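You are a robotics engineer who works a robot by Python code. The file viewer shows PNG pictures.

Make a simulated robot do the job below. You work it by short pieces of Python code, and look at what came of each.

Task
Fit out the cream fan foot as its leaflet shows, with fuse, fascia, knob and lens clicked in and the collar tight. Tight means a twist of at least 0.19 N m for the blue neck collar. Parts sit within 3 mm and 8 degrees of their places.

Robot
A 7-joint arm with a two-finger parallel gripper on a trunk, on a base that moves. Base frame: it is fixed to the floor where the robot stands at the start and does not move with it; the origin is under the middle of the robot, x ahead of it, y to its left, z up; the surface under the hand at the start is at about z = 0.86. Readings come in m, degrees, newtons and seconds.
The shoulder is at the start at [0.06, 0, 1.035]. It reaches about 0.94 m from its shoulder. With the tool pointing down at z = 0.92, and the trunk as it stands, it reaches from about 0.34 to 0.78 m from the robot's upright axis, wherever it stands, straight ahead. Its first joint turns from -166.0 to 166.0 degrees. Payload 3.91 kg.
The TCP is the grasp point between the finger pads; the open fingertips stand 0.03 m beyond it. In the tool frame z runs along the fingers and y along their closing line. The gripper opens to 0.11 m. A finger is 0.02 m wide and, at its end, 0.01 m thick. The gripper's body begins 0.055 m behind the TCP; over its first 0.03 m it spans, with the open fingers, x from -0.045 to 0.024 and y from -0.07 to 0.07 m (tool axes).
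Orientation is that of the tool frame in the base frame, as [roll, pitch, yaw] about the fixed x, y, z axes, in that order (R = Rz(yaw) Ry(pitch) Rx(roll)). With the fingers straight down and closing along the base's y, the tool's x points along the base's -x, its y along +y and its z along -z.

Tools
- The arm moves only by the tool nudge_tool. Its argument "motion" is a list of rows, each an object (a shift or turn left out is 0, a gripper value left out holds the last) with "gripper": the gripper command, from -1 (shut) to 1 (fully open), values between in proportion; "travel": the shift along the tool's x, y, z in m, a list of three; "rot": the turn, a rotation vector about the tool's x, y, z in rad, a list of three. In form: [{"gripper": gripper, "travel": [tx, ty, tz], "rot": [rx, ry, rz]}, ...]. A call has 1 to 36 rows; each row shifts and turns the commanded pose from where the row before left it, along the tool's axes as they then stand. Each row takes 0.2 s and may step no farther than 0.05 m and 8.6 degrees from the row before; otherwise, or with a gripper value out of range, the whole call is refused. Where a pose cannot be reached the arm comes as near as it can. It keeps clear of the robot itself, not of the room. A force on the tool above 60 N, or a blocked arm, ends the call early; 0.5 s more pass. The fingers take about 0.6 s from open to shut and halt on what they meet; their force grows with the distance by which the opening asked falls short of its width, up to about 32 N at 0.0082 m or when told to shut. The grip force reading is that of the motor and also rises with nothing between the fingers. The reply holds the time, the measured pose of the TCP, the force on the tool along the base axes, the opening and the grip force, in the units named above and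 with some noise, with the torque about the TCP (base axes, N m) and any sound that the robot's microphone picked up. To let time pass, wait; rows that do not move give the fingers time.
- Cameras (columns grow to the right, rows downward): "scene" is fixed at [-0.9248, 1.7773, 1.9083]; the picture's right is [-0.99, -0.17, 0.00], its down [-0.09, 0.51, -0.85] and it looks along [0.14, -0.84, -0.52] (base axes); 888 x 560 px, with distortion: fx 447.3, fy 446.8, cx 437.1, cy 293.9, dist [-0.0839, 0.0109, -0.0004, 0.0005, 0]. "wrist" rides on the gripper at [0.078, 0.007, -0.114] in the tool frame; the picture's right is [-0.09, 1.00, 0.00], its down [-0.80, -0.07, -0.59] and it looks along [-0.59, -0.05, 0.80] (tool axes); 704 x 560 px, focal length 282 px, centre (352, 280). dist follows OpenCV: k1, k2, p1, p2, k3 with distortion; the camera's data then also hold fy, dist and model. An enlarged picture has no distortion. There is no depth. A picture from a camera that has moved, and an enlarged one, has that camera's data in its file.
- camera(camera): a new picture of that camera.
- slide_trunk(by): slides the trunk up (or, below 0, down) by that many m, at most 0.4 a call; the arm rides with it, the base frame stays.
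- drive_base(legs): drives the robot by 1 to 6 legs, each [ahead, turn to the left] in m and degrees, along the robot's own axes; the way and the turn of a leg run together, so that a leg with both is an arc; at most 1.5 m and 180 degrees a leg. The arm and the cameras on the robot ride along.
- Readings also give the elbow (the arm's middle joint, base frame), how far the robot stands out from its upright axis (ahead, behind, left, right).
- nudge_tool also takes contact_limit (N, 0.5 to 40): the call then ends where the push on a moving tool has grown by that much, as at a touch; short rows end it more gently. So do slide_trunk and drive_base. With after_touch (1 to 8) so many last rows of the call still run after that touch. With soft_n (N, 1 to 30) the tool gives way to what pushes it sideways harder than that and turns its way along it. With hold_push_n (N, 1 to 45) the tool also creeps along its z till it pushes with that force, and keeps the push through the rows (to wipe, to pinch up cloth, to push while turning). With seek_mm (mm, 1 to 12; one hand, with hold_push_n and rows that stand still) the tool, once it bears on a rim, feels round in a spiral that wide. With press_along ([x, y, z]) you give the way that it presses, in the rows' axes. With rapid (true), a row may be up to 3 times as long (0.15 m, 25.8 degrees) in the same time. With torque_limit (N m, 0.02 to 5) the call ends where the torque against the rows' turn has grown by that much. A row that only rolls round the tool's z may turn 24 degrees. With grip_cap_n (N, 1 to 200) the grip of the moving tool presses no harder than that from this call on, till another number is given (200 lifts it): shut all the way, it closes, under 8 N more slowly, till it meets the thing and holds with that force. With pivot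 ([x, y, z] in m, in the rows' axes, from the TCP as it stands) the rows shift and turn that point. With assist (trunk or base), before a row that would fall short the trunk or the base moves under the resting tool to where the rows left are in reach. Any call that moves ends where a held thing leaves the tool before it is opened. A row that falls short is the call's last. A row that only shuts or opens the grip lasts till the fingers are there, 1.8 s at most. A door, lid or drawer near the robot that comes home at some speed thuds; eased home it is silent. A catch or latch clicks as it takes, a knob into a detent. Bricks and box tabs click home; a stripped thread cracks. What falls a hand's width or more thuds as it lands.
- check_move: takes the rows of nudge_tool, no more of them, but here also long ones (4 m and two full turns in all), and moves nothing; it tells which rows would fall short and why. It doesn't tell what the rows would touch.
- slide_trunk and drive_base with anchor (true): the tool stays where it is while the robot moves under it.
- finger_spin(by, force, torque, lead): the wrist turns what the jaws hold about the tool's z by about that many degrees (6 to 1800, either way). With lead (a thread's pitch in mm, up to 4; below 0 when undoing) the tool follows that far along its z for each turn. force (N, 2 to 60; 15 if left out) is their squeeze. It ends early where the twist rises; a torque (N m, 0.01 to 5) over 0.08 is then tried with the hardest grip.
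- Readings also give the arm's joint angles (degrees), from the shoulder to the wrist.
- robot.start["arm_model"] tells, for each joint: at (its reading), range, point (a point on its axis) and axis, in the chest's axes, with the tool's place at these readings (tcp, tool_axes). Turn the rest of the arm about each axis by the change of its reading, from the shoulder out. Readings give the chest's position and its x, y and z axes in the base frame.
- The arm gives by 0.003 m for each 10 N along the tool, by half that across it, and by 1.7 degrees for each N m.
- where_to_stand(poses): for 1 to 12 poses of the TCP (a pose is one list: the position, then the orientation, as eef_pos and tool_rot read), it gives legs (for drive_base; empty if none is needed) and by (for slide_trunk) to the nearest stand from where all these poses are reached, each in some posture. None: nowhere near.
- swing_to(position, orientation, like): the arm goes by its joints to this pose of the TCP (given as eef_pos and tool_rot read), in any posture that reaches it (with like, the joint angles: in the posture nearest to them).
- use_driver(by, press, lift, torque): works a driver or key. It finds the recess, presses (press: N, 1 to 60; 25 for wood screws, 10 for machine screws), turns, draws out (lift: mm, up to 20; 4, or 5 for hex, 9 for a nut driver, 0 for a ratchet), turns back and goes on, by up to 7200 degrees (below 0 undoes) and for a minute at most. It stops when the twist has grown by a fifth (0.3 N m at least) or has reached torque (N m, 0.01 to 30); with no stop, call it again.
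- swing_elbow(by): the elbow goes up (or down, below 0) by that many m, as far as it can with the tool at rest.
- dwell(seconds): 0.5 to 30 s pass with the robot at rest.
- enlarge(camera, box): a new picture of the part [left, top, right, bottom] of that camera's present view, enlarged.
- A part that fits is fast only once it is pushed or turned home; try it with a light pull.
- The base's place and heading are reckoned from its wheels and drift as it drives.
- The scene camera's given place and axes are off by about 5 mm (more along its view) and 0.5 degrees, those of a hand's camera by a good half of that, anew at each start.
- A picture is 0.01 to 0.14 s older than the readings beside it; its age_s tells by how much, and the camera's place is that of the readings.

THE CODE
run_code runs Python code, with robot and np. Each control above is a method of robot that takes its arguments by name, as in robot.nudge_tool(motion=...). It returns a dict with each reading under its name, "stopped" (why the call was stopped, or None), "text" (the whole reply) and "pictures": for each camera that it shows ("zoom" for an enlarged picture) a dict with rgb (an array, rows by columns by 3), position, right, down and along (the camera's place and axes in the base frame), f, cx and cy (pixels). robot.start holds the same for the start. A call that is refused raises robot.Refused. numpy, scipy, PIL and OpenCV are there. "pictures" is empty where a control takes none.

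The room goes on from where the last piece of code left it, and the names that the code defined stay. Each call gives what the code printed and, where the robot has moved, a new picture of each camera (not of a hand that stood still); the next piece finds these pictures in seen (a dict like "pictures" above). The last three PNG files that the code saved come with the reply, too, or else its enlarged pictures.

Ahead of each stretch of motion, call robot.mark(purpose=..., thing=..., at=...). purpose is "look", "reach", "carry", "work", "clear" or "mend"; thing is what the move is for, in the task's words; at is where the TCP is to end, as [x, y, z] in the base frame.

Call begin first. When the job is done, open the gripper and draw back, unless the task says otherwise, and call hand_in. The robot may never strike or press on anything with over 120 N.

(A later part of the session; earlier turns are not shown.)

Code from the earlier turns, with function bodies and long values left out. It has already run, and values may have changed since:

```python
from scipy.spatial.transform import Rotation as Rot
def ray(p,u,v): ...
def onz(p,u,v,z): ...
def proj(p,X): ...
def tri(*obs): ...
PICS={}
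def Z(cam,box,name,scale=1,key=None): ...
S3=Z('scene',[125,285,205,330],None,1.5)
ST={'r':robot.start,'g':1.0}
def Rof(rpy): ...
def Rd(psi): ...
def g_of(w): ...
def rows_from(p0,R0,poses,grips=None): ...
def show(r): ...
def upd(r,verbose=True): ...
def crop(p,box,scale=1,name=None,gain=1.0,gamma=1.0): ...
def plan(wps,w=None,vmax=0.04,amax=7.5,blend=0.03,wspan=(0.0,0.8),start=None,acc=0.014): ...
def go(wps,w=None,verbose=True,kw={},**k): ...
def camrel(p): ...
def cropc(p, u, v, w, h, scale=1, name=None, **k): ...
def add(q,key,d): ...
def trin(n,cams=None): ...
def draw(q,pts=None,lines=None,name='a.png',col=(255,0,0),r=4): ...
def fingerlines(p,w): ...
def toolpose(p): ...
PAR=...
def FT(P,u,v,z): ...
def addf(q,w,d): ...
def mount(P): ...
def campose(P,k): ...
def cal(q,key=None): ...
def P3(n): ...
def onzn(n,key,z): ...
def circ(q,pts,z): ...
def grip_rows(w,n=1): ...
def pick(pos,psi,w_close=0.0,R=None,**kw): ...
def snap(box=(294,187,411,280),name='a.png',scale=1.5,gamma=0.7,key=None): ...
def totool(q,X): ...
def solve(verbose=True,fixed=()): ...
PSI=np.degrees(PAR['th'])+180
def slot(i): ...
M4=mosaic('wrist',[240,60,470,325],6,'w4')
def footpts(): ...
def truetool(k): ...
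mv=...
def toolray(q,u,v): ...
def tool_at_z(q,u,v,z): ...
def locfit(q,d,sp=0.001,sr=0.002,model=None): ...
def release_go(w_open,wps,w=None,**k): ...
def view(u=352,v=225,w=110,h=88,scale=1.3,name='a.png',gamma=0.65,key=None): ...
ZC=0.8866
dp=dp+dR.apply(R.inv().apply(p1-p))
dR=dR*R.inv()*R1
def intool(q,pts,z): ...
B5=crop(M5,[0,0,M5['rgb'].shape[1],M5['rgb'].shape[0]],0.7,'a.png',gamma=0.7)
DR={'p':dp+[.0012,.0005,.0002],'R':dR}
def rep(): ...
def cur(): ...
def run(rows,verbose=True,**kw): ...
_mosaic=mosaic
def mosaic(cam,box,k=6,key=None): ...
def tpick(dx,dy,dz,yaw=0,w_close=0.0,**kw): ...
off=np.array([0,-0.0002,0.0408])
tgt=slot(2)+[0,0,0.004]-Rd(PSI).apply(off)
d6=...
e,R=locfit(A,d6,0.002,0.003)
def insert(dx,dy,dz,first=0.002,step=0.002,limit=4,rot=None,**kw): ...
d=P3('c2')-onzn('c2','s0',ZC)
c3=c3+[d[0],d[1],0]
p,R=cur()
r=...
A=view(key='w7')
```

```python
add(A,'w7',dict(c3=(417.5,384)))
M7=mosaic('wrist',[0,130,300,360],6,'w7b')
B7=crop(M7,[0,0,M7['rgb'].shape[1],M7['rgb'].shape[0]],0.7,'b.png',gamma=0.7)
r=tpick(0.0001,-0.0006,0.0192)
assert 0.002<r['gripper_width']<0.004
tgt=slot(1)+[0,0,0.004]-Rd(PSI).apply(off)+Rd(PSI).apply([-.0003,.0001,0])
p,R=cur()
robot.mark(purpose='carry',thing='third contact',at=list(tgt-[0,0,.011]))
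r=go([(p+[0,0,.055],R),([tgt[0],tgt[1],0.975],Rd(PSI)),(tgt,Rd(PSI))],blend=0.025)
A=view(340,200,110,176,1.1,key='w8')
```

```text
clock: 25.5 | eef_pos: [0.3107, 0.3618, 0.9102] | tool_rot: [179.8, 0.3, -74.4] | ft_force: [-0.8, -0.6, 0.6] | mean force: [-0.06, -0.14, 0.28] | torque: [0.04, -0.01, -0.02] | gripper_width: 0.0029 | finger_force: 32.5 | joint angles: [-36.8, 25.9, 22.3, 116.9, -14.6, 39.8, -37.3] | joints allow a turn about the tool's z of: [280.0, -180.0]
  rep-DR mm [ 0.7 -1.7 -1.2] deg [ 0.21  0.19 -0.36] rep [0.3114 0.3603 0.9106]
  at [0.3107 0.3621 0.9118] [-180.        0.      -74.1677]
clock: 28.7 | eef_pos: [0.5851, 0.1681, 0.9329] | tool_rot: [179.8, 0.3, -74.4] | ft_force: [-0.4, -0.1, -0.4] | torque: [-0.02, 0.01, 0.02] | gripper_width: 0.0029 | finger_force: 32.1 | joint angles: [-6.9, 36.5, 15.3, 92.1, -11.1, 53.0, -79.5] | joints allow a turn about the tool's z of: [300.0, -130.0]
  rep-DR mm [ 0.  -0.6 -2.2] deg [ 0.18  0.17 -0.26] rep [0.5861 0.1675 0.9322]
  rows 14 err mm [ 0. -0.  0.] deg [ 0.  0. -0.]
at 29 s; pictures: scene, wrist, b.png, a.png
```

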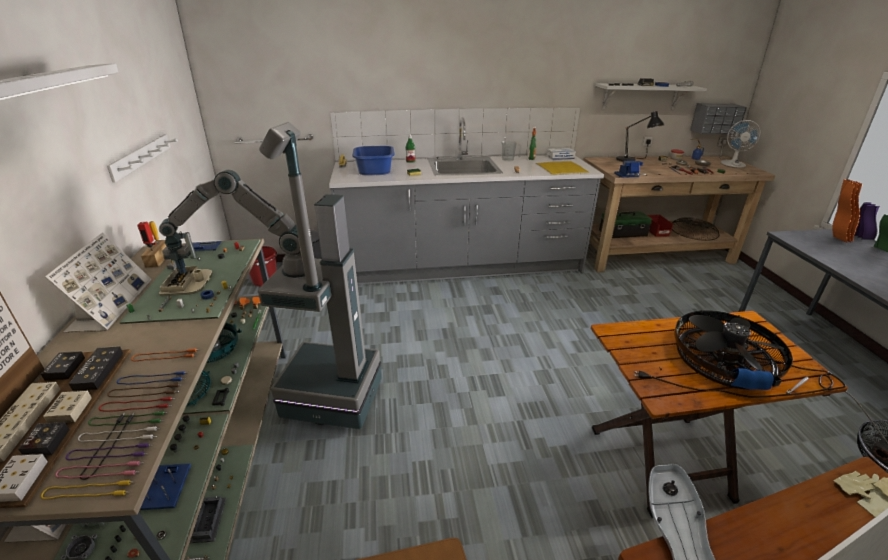

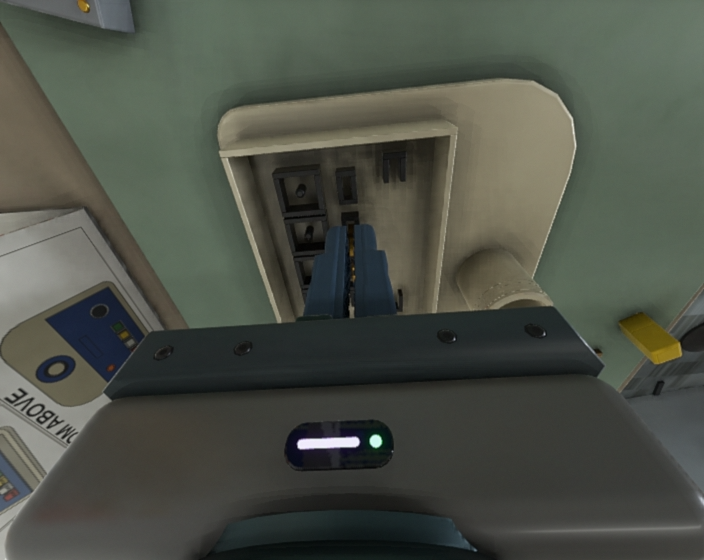

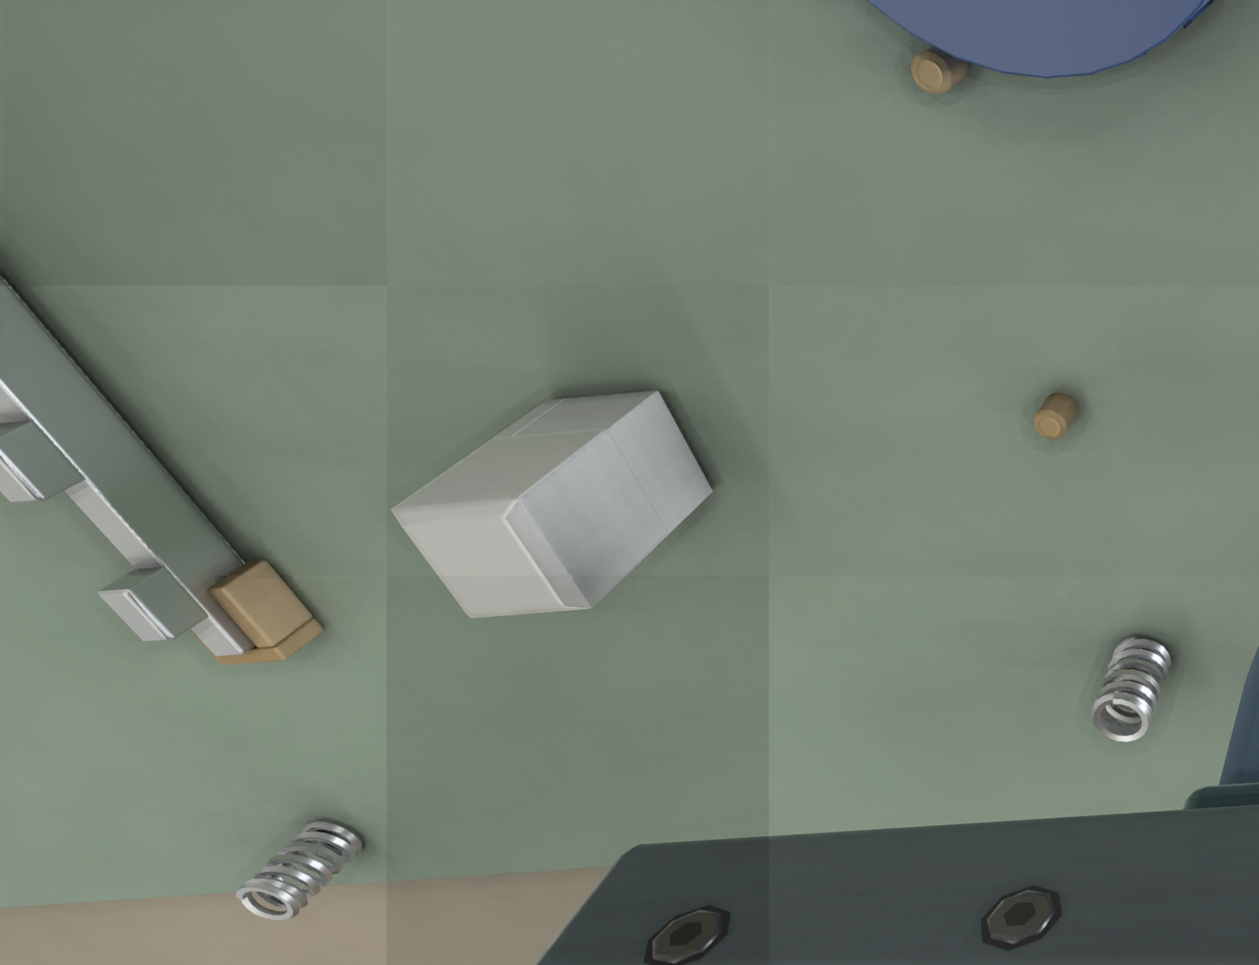

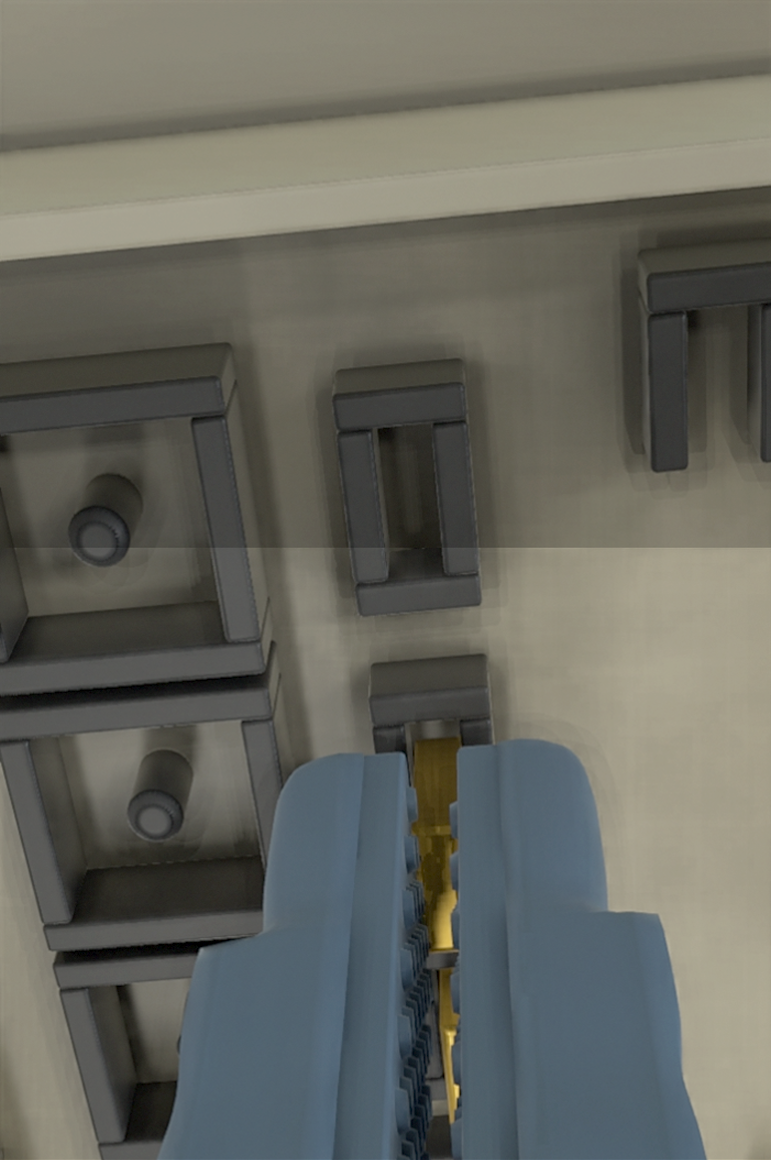

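```python
add(B7,'w7b',dict(peg1=(930,73),peg2=(1050,425),spc=(266,902),spb=(1120,720)))
d8=dict(pin0=(98,541),pin1=(154,819),s0FL=(333,394),s0BL=(466,383),s0FR=(361,615),s0BR=(481,604),s1FL=(370,696),s1BL=(490,687),k0BL=(221,376),k0BR=(264,673),k1BL=(270,687),k1FR=(48,952),k2FL=(54,966))
add(A,'w8',d8)
e,R=locfit(A,d8,0.002,0.003); print('fit',e,R.as_euler('xyz',degrees=True),'DR',cur()[0])
s=R.inv().apply(slot(1)-e); print('slot in tool',s*1000)
b0=tool_at_z(A,436,738,.0409); b1=tool_at_z(A,441,951,.0249); print(b0*1000,b1*1000)
dx=s[0]-(b0[0]+b1[0])/2; dy=s[1]+0.00005; dz=s[2]-.0409+.0079; print(dx,dy,dz)
assert abs(dx)<.0015 and abs(dy)<.0015
r=insert(dx,dy,dz)
assert r['stopped'] is None and r['ft_force'][2]<5
c4=onzn('c4','s0',ZC)+[d[0],d[1],0]; print(c4)
p,R=cur()
robot.mark(purpose='reach',thing='fourth contact',at=[c4[0],c4[1],0.911])
r=release_go(0.0075,[(p+[0,0,.053],R),([c4[0],c4[1],0.975],Rd(PSI)),([c4[0],c4[1],0.931],Rd(PSI))],w=0.012,wspan=(0.3,0.7),blend=0.025)
A=view(key='w9')
```

```text
locfit shift [ 0.3  0.7 -0.5 -1.   0.2  1. ] res [1.5 0.6 0.9 0.4 0.5 0.9 1.3 0.6 1.3 1.7 1.6 0.9 0.7]
fit [0.5863 0.1682 0.9317] [179.8311   0.2057 -74.4873] DR [0.5861 0.1682 0.9344]
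slot in tool [ 0.3974 -0.1655 42.0295]
[ 5.7369 -0.0433 40.9   ] [-6.4638 -0.6485 24.9   ]
0.0007608770254814514 -0.00011545568303229507 0.009029493404039236
clock: 30.1 | eef_pos: [0.5867, 0.1683, 0.9248] | tool_rot: [179.8, 0.4, -74.4] | ft_force: [-0.3, 2.5, -0.2] | torque: [0.05, 0.0, -0.03] | gripper_width: 0.0029 | finger_force: 32.4 | joint angles: [-6.8, 37.2, 15.3, 92.4, -11.2, 52.1, -79.6] | joints allow a turn about the tool's z of: [300.0, -130.0]
  rep-DR mm [ 1.3 -1.4 -1.3] deg [ 0.19  0.11 -0.31] rep [0.5876 0.1661 0.9241]
  went (tool, mm) [ 1.9 -1.1  8.1]
[0.2966 0.4101 0.8866]
clock: 34.0 | eef_pos: [0.2956, 0.4086, 0.9285] | tool_rot: [-179.8, 0.1, -74.5] | ft_force: [0.8, -0.9, 0.2] | torque: [-0.03, -0.01, -0.01] | gripper_width: 0.0116 | finger_force: 0.1 | joint angles: [-42.2, 27.6, 22.4, 109.9, -14.7, 45.1, -32.8] | joints allow a turn about the tool's z of: [270.0, -180.0]
  rep-DR mm [-0.2 -2.7 -0.9] deg [ 0.12 -0.24 -0.42] rep [0.2964 0.4073 0.9301]
  err mm [0. 0. 0.]
at 34 s; pictures: scene, wrist, a.png
```

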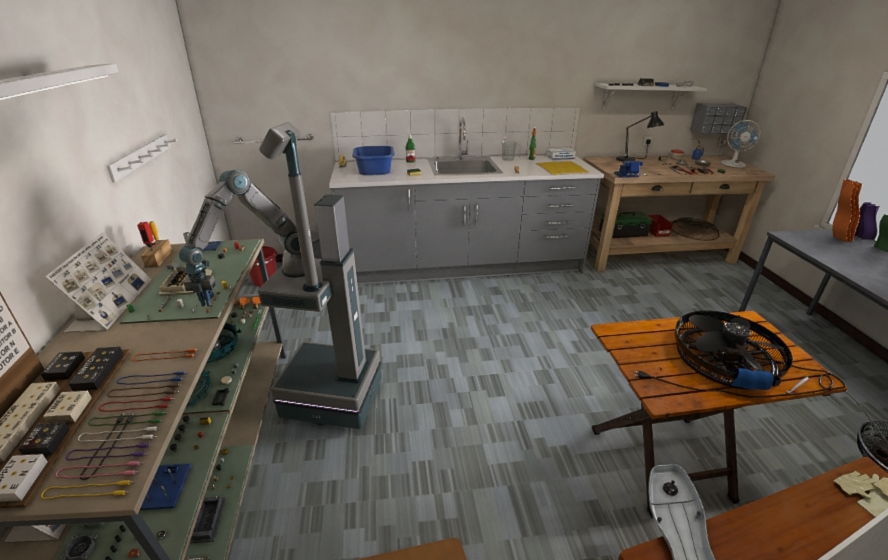

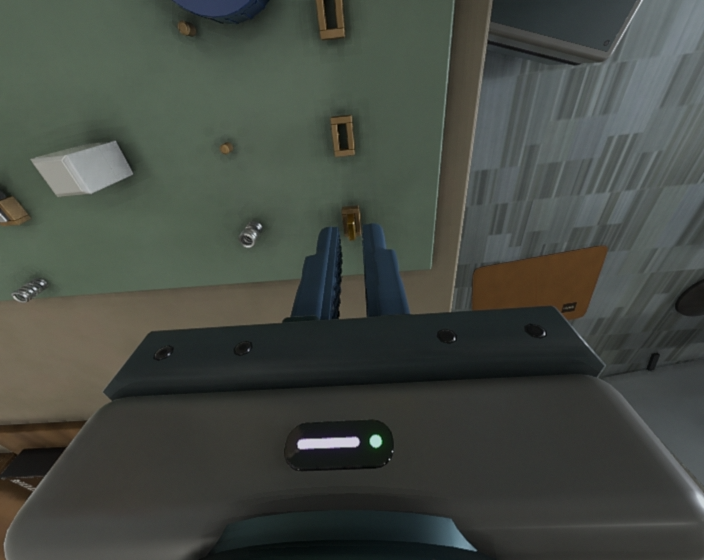

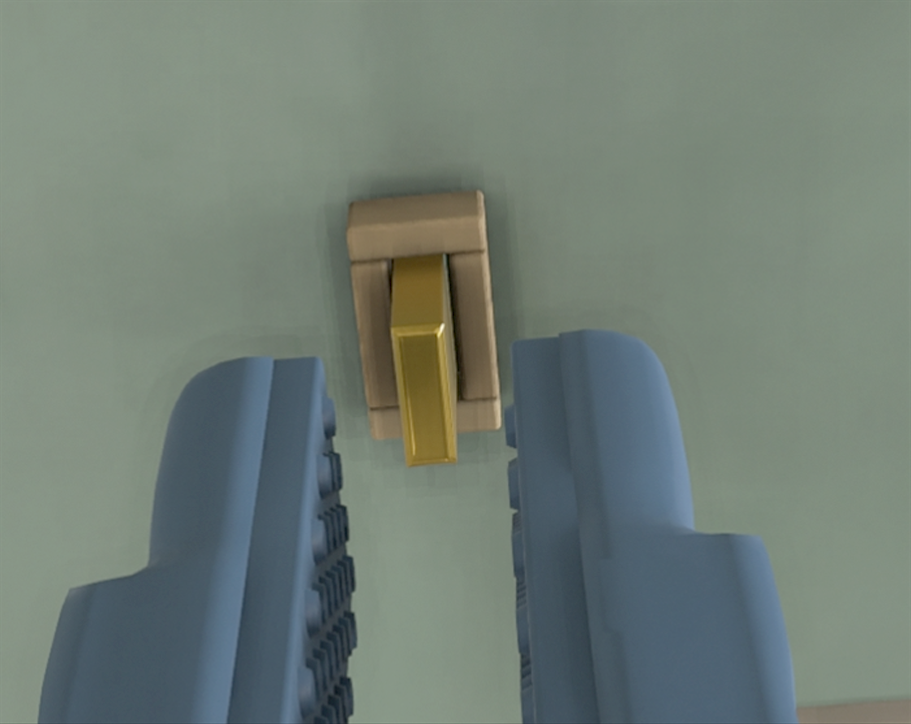

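```python
add(A,'w9',dict(c4=(424.5,395)))
M9=mosaic('wrist',[0,125,290,320],6,'w9b')
B9=crop(M9,[0,0,M9['rgb'].shape[1],M9['rgb'].shape[0]],0.7,'b.png',gamma=0.7)
b=tool_at_z(A,424.5,395,0.0440); print(b*1000, tool_at_z(A,416.5,381,0.0440)*1000)
r=tpick(b[0],b[1]+0.0002,0.0192)
assert 0.002<r['gripper_width']<0.004
tgt=slot(0)+[0,0,0.004]-Rd(PSI).apply(off)+Rd(PSI).apply([-.0003,-.0001,0])
p,R=cur()
robot.mark(purpose='carry',thing='fourth contact',at=list(tgt-[0,0,.011]))
r=go([(p+[0,0,.055],R),([tgt[0],tgt[1],0.975],Rd(PSI)),(tgt,Rd(PSI))],blend=0.025)
A=view(345,235,230,150,0.9,key='w10')
```

```text
[-0.864  -0.4222 44.    ] [ 0.3816 -0.9341 44.    ]
clock: 35.5 | eef_pos: [0.2951, 0.4102, 0.9101] | tool_rot: [-179.8, 0.1, -74.5] | ft_force: [-0.1, -0.2, 0.7] | mean force: [0.0, -0.04, 0.09] | torque: [0.03, 0.02, 0.0] | gripper_width: 0.0025 | finger_force: 31.9 | joint angles: [-43.0, 29.7, 21.7, 110.4, -15.9, 42.7, -31.7] | joints allow a turn about the tool's z of: [270.0, -180.0]
  rep-DR mm [ 0.8 -1.8 -1.6] deg [ 0.07 -0.22 -0.41] rep [0.2974 0.4091 0.9102]
  at [0.2966 0.411  0.9118] [180.       0.     -74.1677]
clock: 39.0 | eef_pos: [0.5931, 0.1431, 0.9346] | tool_rot: [-179.9, 0.1, -74.4] | ft_force: [0.1, -0.2, 0.2] | torque: [-0.02, 0.0, 0.0] | gripper_width: 0.0025 | finger_force: 31.6 | joint angles: [-4.3, 36.1, 15.2, 92.4, -11.2, 52.8, -82.1] | joints allow a turn about the tool's z of: [300.0, -120.0]
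  rep-DR mm [ 0.3 -1.7 -0.4] deg [ 0.01 -0.2  -0.22] rep [0.5936 0.1416 0.9341]
  rows 16 err mm [0. 0. 0.] deg [ 0. -0.  0.]
at 39 s; pictures: scene, wrist, b.png, a.png
```

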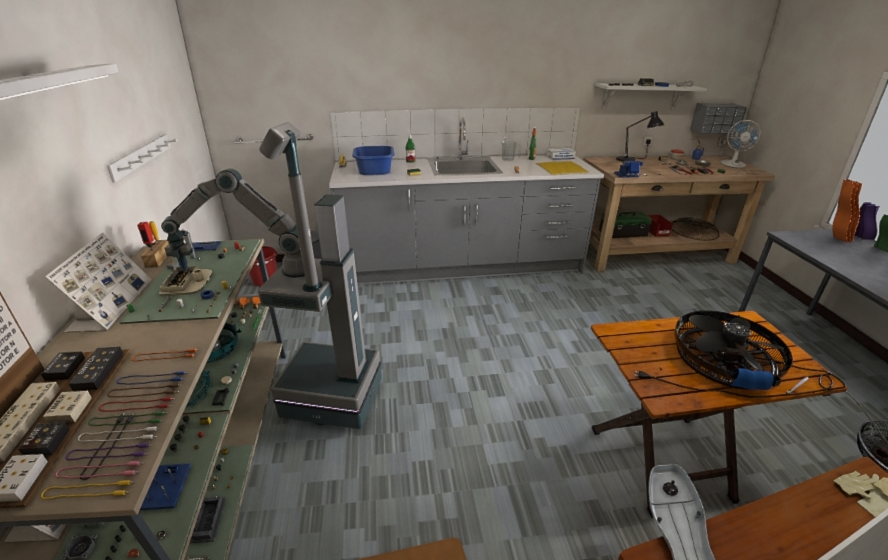

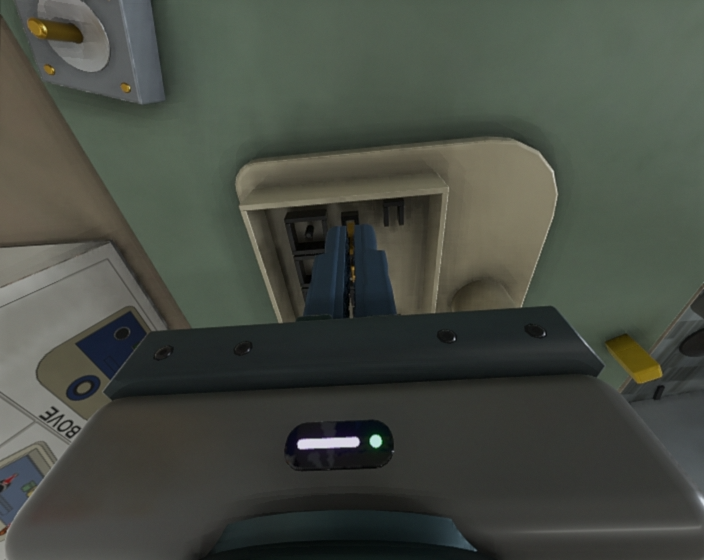

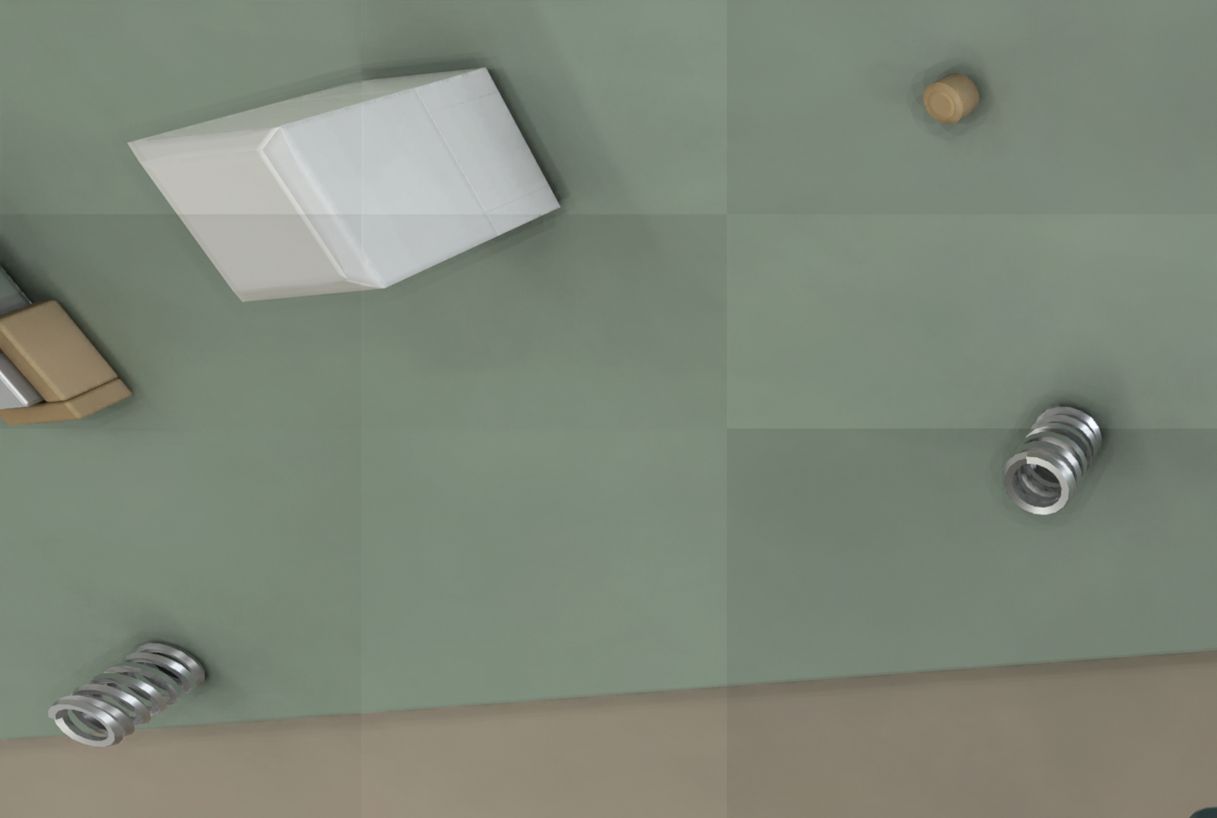

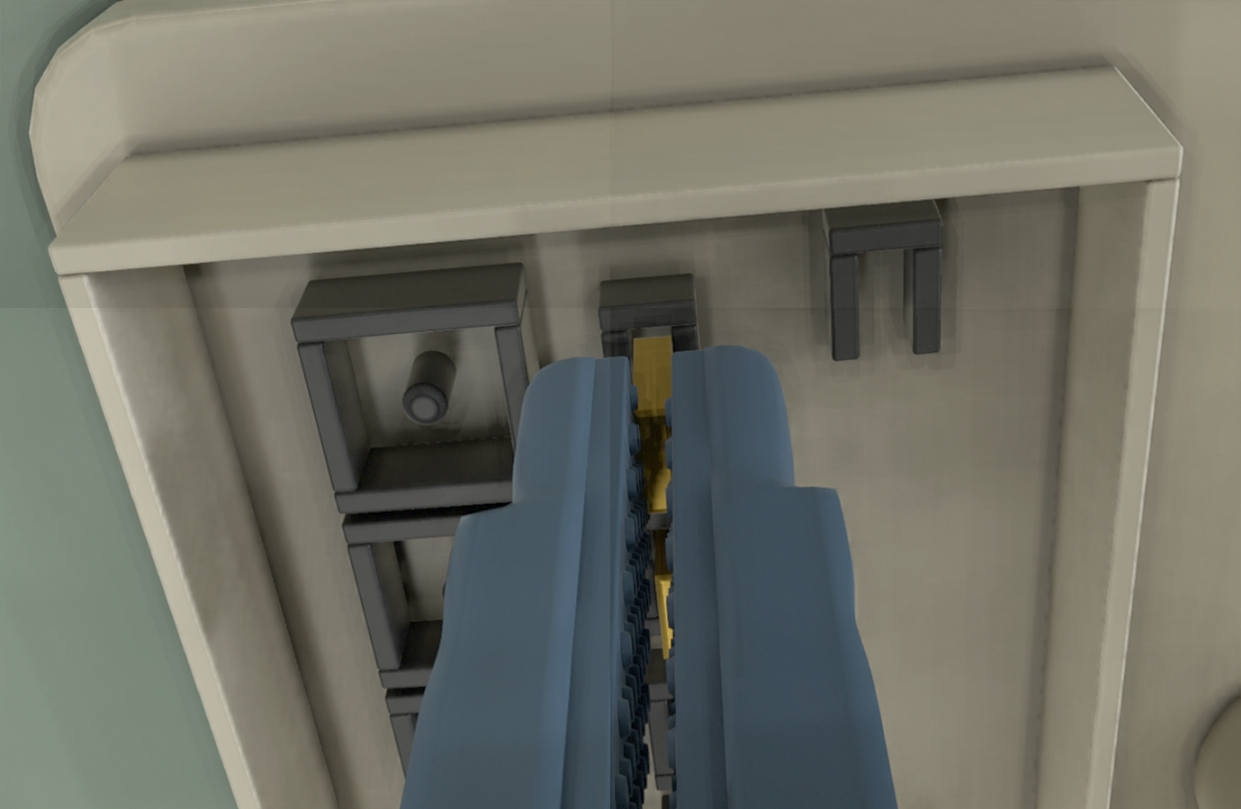

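```python
add(B9,'w9b',dict(peg2=(942,103),spc=(88,722),spb=(1036,483),whbA=(487,68),whbB=(561,207),whtA=(128,143),whtB=(243,302)))
add(B7,'w7b',dict(whbA=(659,391),whbB=(713,491),whtA=(391,510),whtB=(470,617)))
add(B5,'w5',dict(whbA=(794,683),whbB=(834,759),whtA=(586,818)))
d10=dict(pin0=(425,406),k0FL=(291,321),k0BL=(518,301),k0FR=(340,514),k1FL=(343,525),k1FR=(383,688),k2FL=(386,698),s0FL=(599,308),s0BL=(697,301),boxFL=(48,246),boxBL=(1183,145),boxFLb=(130,155),boxBLb=(1113,66))
add(A,'w10',d10)
O=np.array([.0012,.0005,.0002])
PICS['w0']['DR']=(np.array([.4417,-.1777,1.1612])+O,Rd(180))
dp,dR=np.array([.4417,-.1777,1.1612]),Rd(180)
for i,((p0,R0),(p1,R1)) in enumerate(mv):
    dp=dp+dR.apply(R0.inv().apply(p1-p0)); dR=dR*R0.inv()*R1; PICS[f'w{i+1}']['DR']=(dp+O,dR)
PICS['w5']['DR']=(np.array([0.3220,0.3133,0.9308])+O,Rof([179.9136,-0.0488,-73.9327]))
_toolpose=toolpose
def toolpose(p): return p['DR'] if 'DR' in p else _toolpose(p)
for k in PAR:
    if k[0]=='w' and '_' in k: PAR[k]=0
solve()
for k in ['w0','w1','w2','w3','w4','w5','w6','w7','w7b','w8','w9','w9b','w10']: print(k,[round(float(PAR[k+'_'+a])*1000,2) for a in 'xyzabc'])
et,Rt=truetool('w10'); s=Rt.inv().apply(slot(0)-et); print('slot in tool',s*1000)
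b0=tool_at_z(A,652,337,.0409); b1=tool_at_z(A,657,511,.0249); print(b0*1000,b1*1000)
T10=view(90,60,180,120,0.9,name='b.png',key='w10b')
```

```text
rms 0.8 worst [('pin0', 'w4', np.float64(2.8)), ('fasc1', 's0', np.float64(2.3)), ('pin1', 'w4', np.float64(2.1)), ('k0BR', 'w1', np.float64(2.0)), ('boxFL', 'w0', np.float64(2.0)), ('boxFLb', 'w10', np.float64(1.8))] fing [-0.2 -0.3 -0.1  1.1  0.1 -0.6 -0.3 -1.3  0.2  1.7  0.  -1.6  0.   0.3  0.2  0.7]
dx=-0.7±0.4, dy=0.0±0.3, dz=2.9±0.5, rx=-0.2±1.9, ry=-1.2±1.6, rz=0.1±1.3, xa=9.7±0.1, fb=1.0±0.1, zt=29.7±0.2, x0=618.4±0.2, y0=150.6±0.4, th=1847.9±1.3, pitch=25.9±0.1, zp=892.0±0.7, ku=12.1±0.0, kv=12.2±0.0, zk=893.4±0.7, su=9.1±0.0, sv=5.2±0.0, sv0=-25.9±0.1, zs=890.3±0.7, bu0=-27.7±0.1, bu1=167.5±0.5, bv0=-76.2±0.2, bv1=28.6±0.2, zb=908.2±0.7, zf=882.6±0.7, tu0=105.2±0.7, tv1=15.9±0.5, ztf=890.8±1.2, fu1=148.5±1.1, fv0=-59.8±0.7, fv1=-47.1±0.7, zfu=895.7±1.5, sx=-0.5±3.6, sy=2.8±4.8, sz=-3.3±4.8, srx=1.3±2.3, sry=-0.7±1.9, srz=-0.2±2.7, c1X=337.8±0.3, c1Y=265.1±0.5, c1Z=887.6±0.9, c2X=324.1±0.3, c2Y=313.4±0.6, c2Z=887.5±0.9, yelX=331.8±0.3, yelY=218.5±0.4, yelZ=904.8±0.9, spaX=302.7±0.4, spaY=226.8±0.5, spaZ=887.4±1.0, knobX=534.6±0.8, knobY=-69.3±0.6, knobZ=887.1±1.4, lensX=554.7±1.0, lensY=-135.9±0.6, lensZ=888.5±1.6, redX=507.5±0.9, redY=-180.8±0.6, redZ=906.9±1.8, fholeX=646.3±1.2, fholeY=-150.3±0.7, fholeZ=881.1±1.6, fasc1X=615.4±1.2, fasc1Y=-137.1±0.7, fasc1Z=879.1±1.6, fasc2X=640.3±1.5, fasc2Y=-237.6±0.9, fasc2Z=881.5±2.0, peg0X=400.3±0.3, peg0Y=282.7±0.5, peg0Z=876.7±0.9, yelAX=333.2±0.3, yelAY=208.4±0.4, yelAZ=907.2±1.1, yelBX=341.9±0.4, yelBY=218.9±0.9, yelBZ=907.7±3.5, yelCX=331.3±0.4, yelCY=228.5±0.5, yelCZ=905.2±1.1, yelDX=322.1±0.4, yelDY=217.4±0.5, yelDZ=905.5±1.2, yelbAX=333.2±0.3, yelbAY=206.1±0.4, yelbAZ=871.5±1.2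, yelbBX=344.7±0.3, yelbBY=219.8±0.4, yelbBZ=872.2±1.1, c3X=310.9±0.4, c3Y=361.7±0.6, c3Z=887.5±1.1, c4X=296.7±0.4, c4Y=410.4±0.6, c4Z=888.0±1.1, peg1X=387.4±0.6, peg1Y=331.9±0.7, peg1Z=876.2±1.5, peg2X=374.0±0.4, peg2Y=381.3±0.8, peg2Z=874.2±1.3, spcX=526.2±2.3, spcY=511.2±2.5, spcZ=883.7±1.9, spbX=359.7±0.5, spbY=429.1±1.4, spbZ=886.8±1.8, whbAX=435.9±0.9, whbAY=389.8±0.9, whbAZ=868.7±1.4, whbBX=431.0±0.9, whbBY=407.4±1.0, whbBZ=868.7±1.5, whtAX=453.3±1.0, whtAY=394.6±0.9, whtAZ=902.8±1.2, whtBX=449.1±1.2, whtBY=412.7±1.2, whtBZ=901.9±1.4 th 105.87490806533371
w0 [0.04, -0.01, -0.05, 1.02, -0.08, -0.09]
w1 [-0.25, 0.36, 0.11, -0.83, -1.81, -0.55]
w2 [0.26, 0.77, 0.32, 0.33, -0.52, 0.76]
w3 [0.46, -0.86, -0.34, -0.22, 0.49, -0.57]
w4 [-0.21, -0.11, 1.33, -0.13, -0.15, 0.65]
w5 [0.07, 0.02, -0.0, -0.9, 0.69, -0.09]
w6 [0.51, -0.47, -0.01, 0.57, 0.22, -0.13]
w7 [-0.11, -0.08, -0.03, -0.14, 0.05, 0.0]
w7b [-0.28, 0.23, -0.35, -3.13, 0.27, -0.15]
w8 [0.07, 0.28, -1.38, -0.94, 0.28, 0.62]
w9 [-0.11, -0.07, -0.03, -0.13, 0.05, -0.0]
w9b [-0.21, -0.22, 0.38, 4.3, -0.66, 1.08]
w10 [-0.12, 0.07, 0.02, -0.29, 1.0, 0.86]
slot in tool [-0.1164 -0.3922 44.1859]
[ 6.6501 -0.14   40.9   ] [-5.4982 -0.6582 24.9   ]
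at 39 s; pictures: b.png
```

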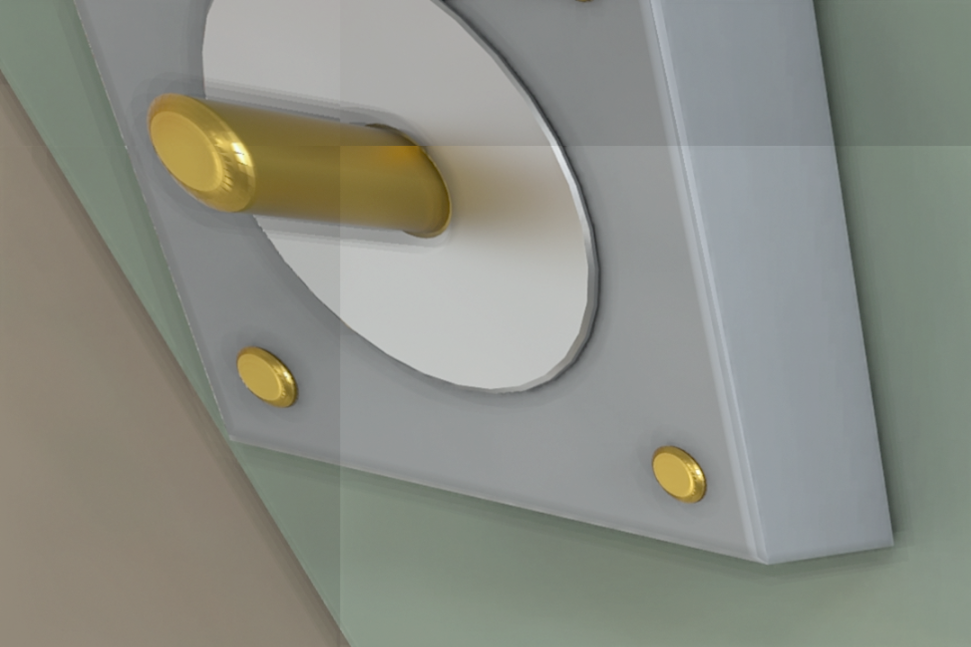

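```python
r=insert(-0.0007,-0.0003,0.0113)
add(B5,'w5',dict(bt1=(119,636),bt2=(234,762),bt3=(332,870)))
add(B7,'w7b',dict(bt3=(136,616)))
add(S3,'s0',dict(bt1=(683,302),bt2=(645,349),bt3=(604,400),bt0=(724,255),spc=(394,541),spb=(1123,441),whbB=(962,421)))
solve(False)
for n in ['bt1','bt2','bt3','spb','spc']: print(n,P3(n))
zt=np.mean([P3(n)[2] for n in ['bt1','bt2','bt3']])
for n in ['bt0','bt1','bt2','bt3']: print(n,onzn(n,'s0',zt))
Ac=cal(A,'w10')
def uvz(X): 
    c,s=np.cos(PAR['th']),np.sin(PAR['th']); d=np.array(X)[:2]-[PAR['x0'],PAR['y0']]; return np.round(np.array([d@[c,s],d@[s,-c],X[2]])*1000,1)
for z in [.890,.891,.893]:
    print(z,[uvz(onz(Ac,u,v,z)) for u,v in [(831,229),(943,221),(835,360),(859,358),(915,354),(939,352),(859,252),(914,249)]])
A4=cal(crop(M4,[0,0,M4['rgb'].shape[1],M4['rgb'].shape[0]],0.9),'w4')
for z in [.890,.891,.893]:
    print(z,[uvz(onz(A4,u,v,z)) for u,v in [(766,34),(801,32),(877,22),(910,19),(787,1036),(887,1029),(783,921),(808,919),(862,915),(888,913),(811,1016),(862,1012)]])
```

```text
clock: 40.5 | eef_pos: [0.5925, 0.1434, 0.9229] | tool_rot: [-179.8, 0.1, -74.5] | ft_force: [-0.7, 0.2, 1.7] | torque: [-0.03, 0.05, -0.01] | gripper_width: 0.0025 | finger_force: 31.8 | joint angles: [-4.5, 37.1, 15.0, 92.8, -11.6, 51.4, -81.7] | joints allow a turn about the tool's z of: [300.0, -120.0]
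  rep-DR mm [-0.7 -0.7 -0.4] deg [-0.04 -0.27 -0.31] rep [0.5927 0.1433 0.9227]
  went (tool, mm) [-1.9  0.5 11.4]
rms 0.8 worst [('pin0', 'w4', np.float64(2.8)), ('fasc1', 's0', np.float64(2.4)), ('pin1', 'w4', np.float64(2.1)), ('k0BR', 'w1', np.float64(2.0)), ('boxFRb', 's0', np.float64(1.9)), ('boxFLb', 'w10', np.float64(1.9))] fing [-0.2 -0.3 -0.1  1.   0.1 -0.5 -0.3 -1.4  0.2  1.8  0.  -1.7  0.1  0.4  0.2  0.7]
bt1 [0.5274 0.384  0.8877]
bt2 [0.52   0.4088 0.8882]
bt3 [0.5132 0.4342 0.888 ]
spb [0.3595 0.4279 0.8875]
spc [0.5207 0.5049 0.8875]
bt0 [0.5325 0.3601 0.888 ]
bt1 [0.5266 0.3847 0.888 ]
bt2 [0.52   0.4087 0.888 ]
bt3 [0.5129 0.4341 0.888 ]
0.89 [array([-15.7, -45.9, 890. ]), array([-15.5, -57.7, 890. ]), array([ -0.5, -46. , 890. ]), array([ -0.5, -48.7, 890. ]), array([ -0.5, -54.9, 890. ]), array([ -0.5, -57.5, 890. ]), array([-12.9, -48.8, 890. ]), array([-12.7, -54.7, 890. ])]
0.891 [array([-16.1, -45.8, 891. ]), array([-15.9, -57.5, 891. ]), array([ -1. , -45.9, 891. ]), array([ -1. , -48.6, 891. ]), array([ -1. , -54.8, 891. ]), array([ -1. , -57.4, 891. ]), array([-13.3, -48.7, 891. ]), array([-13.1, -54.5, 891. ])]
0.893 [array([-16.9, -45.7, 893. ]), array([-16.7, -57.2, 893. ]), array([ -2. , -45.8, 893. ]), array([ -2. , -48.4, 893. ]), array([ -1.9, -54.5, 893. ]), array([ -1.9, -57.1, 893. ]), array([-14.1, -48.5, 893. ]), array([-13.9, -54.2, 893. ])]
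0.89 [array([ -1.1, -46. , 890. ]), array([ -1. , -48.8, 890. ]), array([ -1.1, -55. , 890. ]), array([ -1.1, -57.7, 890. ]), array([ 94.4, -46.1, 890. ]), array([ 94.5, -57.9, 890. ]), array([ 79.2, -45.9, 890. ]), array([ 79.2, -48.7, 890. ]), array([ 79.3, -54.8, 890. ]), array([ 79.3, -57.7, 890. ]), array([ 91.9, -49. , 890. ]), array([ 91.9, -54.9, 890. ])]
0.891 [array([ -1.1, -45.9, 891. ]), array([ -1. , -48.7, 891. ]), array([ -1.1, -54.9, 891. ]), array([ -1.1, -57.5, 891. ]), array([ 93.8, -46. , 891. ]), array([ 93.9, -57.8, 891. ]), array([ 78.7, -45.8, 891. ]), array([ 78.7, -48.6, 891. ]), array([ 78.8, -54.7, 891. ]), array([ 78.8, -57.6, 891. ]), array([ 91.3, -48.9, 891. ]), array([ 91.3, -54.8, 891. ])]
0.893 [array([ -1.1, -45.7, 893. ]), array([ -1. , -48.5, 893. ]), array([ -1.1, -54.6, 893. ]), array([ -1. , -57.2, 893. ]), array([ 92.6, -45.8, 893. ]), array([ 92.6, -57.4, 893. ]), array([ 77.7, -45.6, 893. ]), array([ 77.7, -48.4, 893. ]), array([ 77.7, -54.4, 893. ]), array([ 77.8, -57.2, 893. ]), array([ 90.1, -48.6, 893. ]), array([ 90.1, -54.5, 893. ])]
at 41 s; pictures: scene, wrist
```

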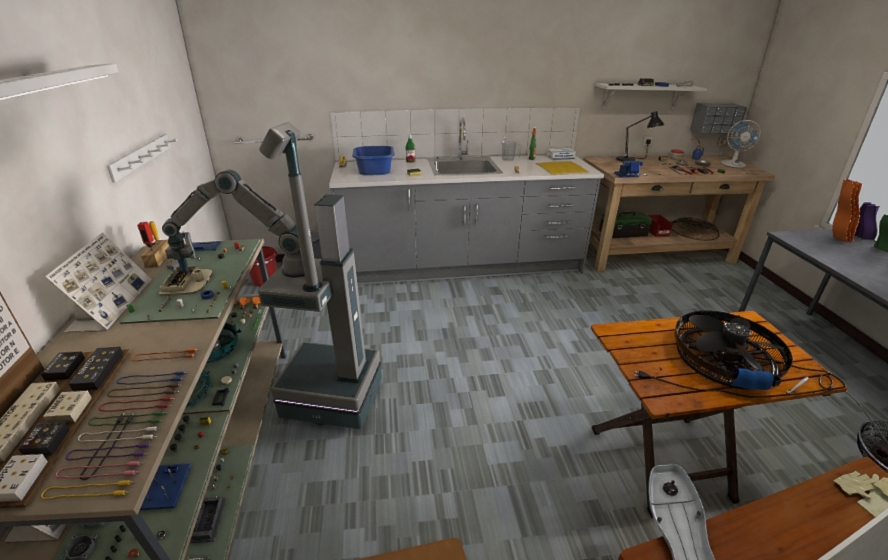

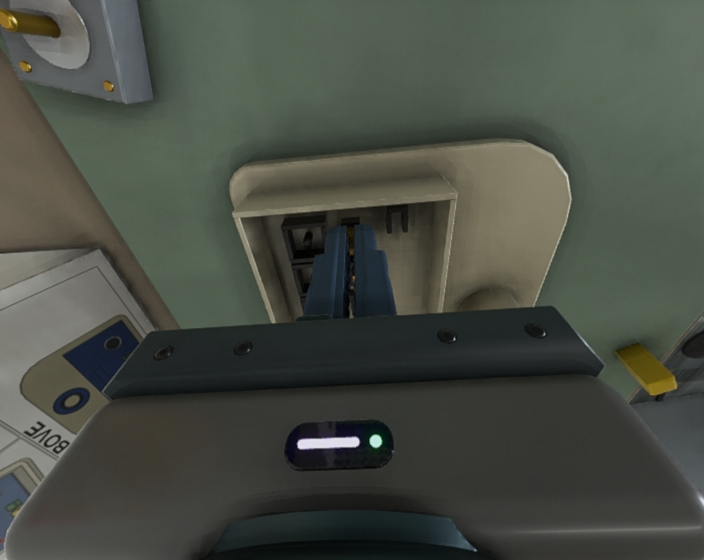

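```python
PSI=np.degrees(PAR['th'])+180
bc=(P3('bt1')+P3('bt2'))/2
p,R=cur()
robot.mark(purpose='reach',thing='latch bar',at=[bc[0],bc[1],0.906])
r=release_go(0.0075,[(p+[0,0,.045],R),([bc[0],bc[1],0.968],Rd(PSI)),([bc[0],bc[1],0.932],Rd(PSI))],w=0.016,wspan=(0.3,0.7),blend=0.025)
A=view(352,205,110,250,1.0,key='w11')
```

```text
clock: 43.8 | eef_pos: [0.5235, 0.3962, 0.9291] | tool_rot: [179.9, -0.1, -74.2] | ft_force: [0.4, 0.0, -0.9] | torque: [-0.03, 0.04, -0.04] | gripper_width: 0.0157 | finger_force: 0.1 | joint angles: [-30.2, 45.0, 17.1, 77.1, -14.1, 60.2, -56.1] | joints allow a turn about the tool's z of: [270.0, -140.0]
  rep-DR mm [ 0.2 -2.8 -2.3] deg [-0.18  0.05 -0.11] rep [0.5239 0.3936 0.9297]
  err mm [0. 0. 0.]
at 44 s; pictures: scene, wrist, a.png
```

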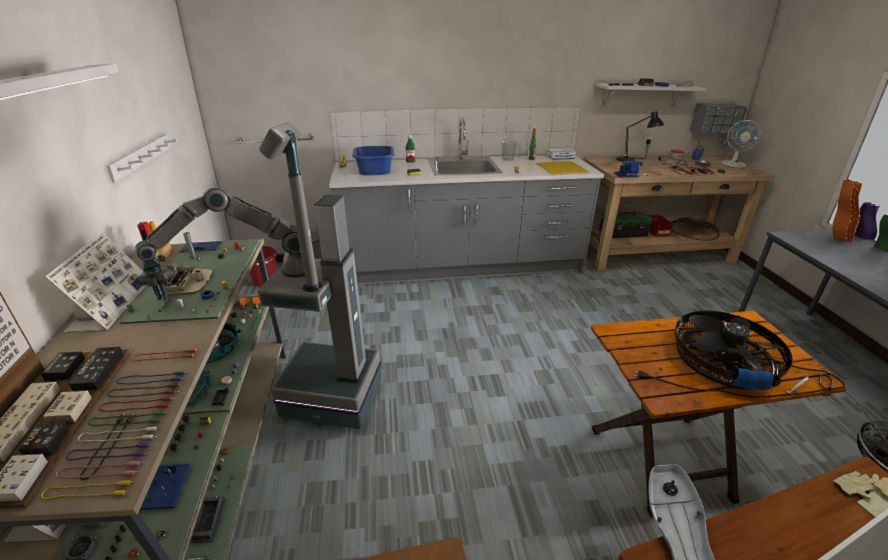

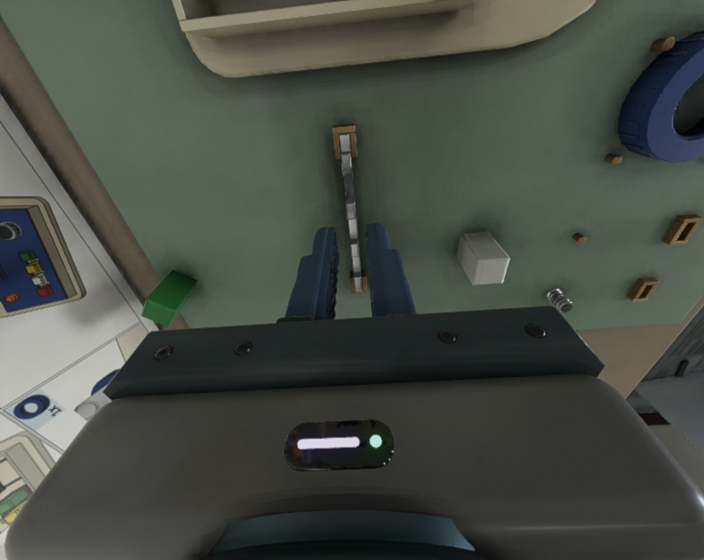

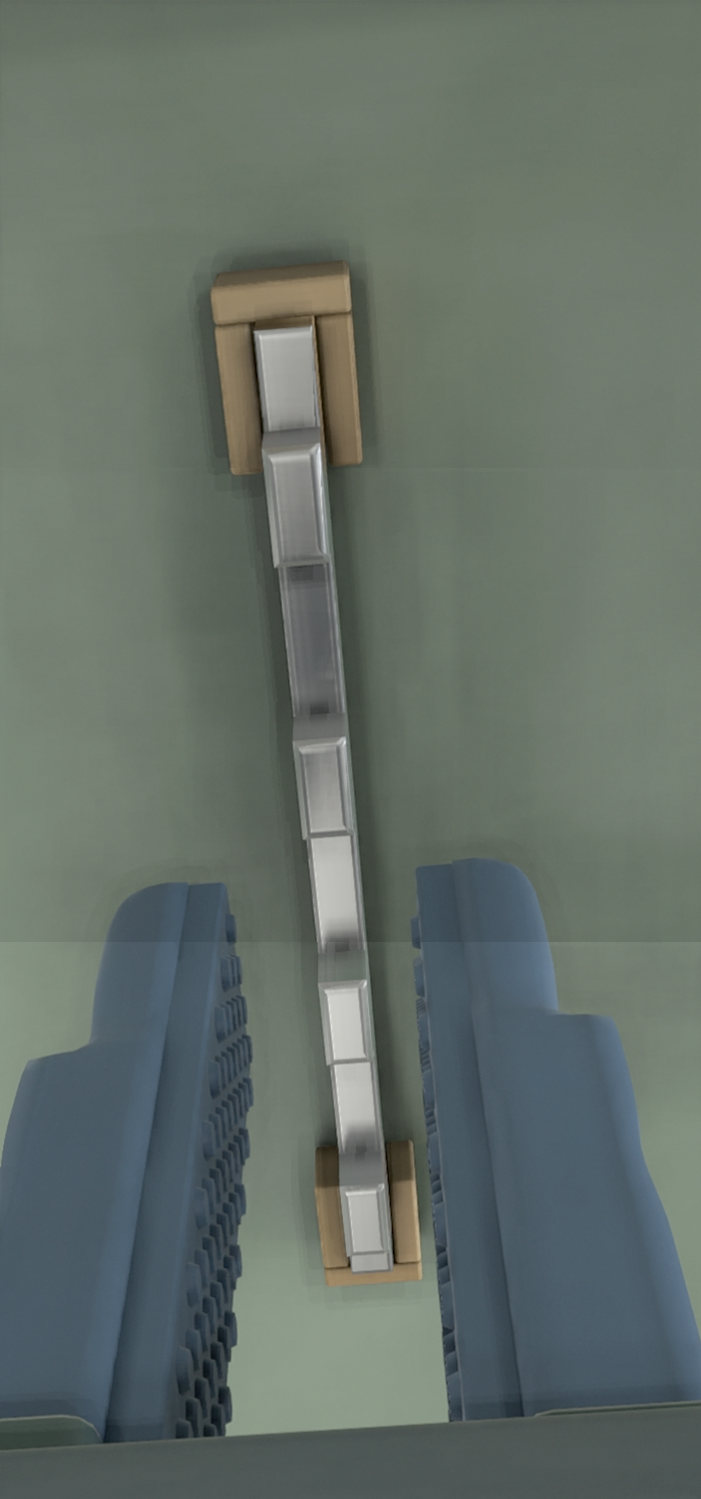

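```python
add(A,'w11',dict(bt0=(296,505),bt1=(324,787),bt2=(346,1021),bt3=(364,1219)))
for z in [.042,.043,.044,.045]:
    X=np.array([tool_at_z(A,u,v,z) for u,v in [(296,505),(324,787),(346,1021),(364,1219)]])
    E=np.array([tool_at_z(A,u,v,z+.006) for u,v in [(284,329),(371,1271)]])
    print(z,X[:,0]*1000,X[:,1]*1000,'pitch',(X[0,0]-X[3,0])/3*1000,'mid',X[:,0].mean()*1000,'ends',E[:,0]*1000,E[:,1]*1000)
G11=view(170,297,100,80,1.2,name='a.png',key='w11g')
H11=view(520,280,150,90,1.0,name='b.png',key='w11h')
```

```text
0.042 [ 38.7956  13.0469 -12.7591 -38.7284] [0.4981 0.5991 0.5722 0.4756] pitch 25.841324538141475 mid 0.0887326211655489 ends [ 51.549 -51.159] [0.6607 0.4749]
0.043 [ 38.5471  12.6305 -13.3437 -39.4823] [0.4575 0.5592 0.5321 0.4349] pitch 26.00981186715537 mid -0.41212423161160816 ends [ 51.3899 -51.9626] [0.6226 0.4357]
0.044 [ 38.2986  12.2141 -13.9284 -40.2363] [0.4169 0.5193 0.492  0.3942] pitch 26.178299196169274 mid -0.9129810843887618 ends [ 51.2308 -52.7661] [0.5846 0.3965]
0.045 [ 38.0501  11.7978 -14.513  -40.9902] [0.3763 0.4794 0.4519 0.3534] pitch 26.346786525183163 mid -1.4138379371659189 ends [ 51.0717 -53.5697] [0.5466 0.3573]
at 44 s; pictures: a.png, b.png
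```

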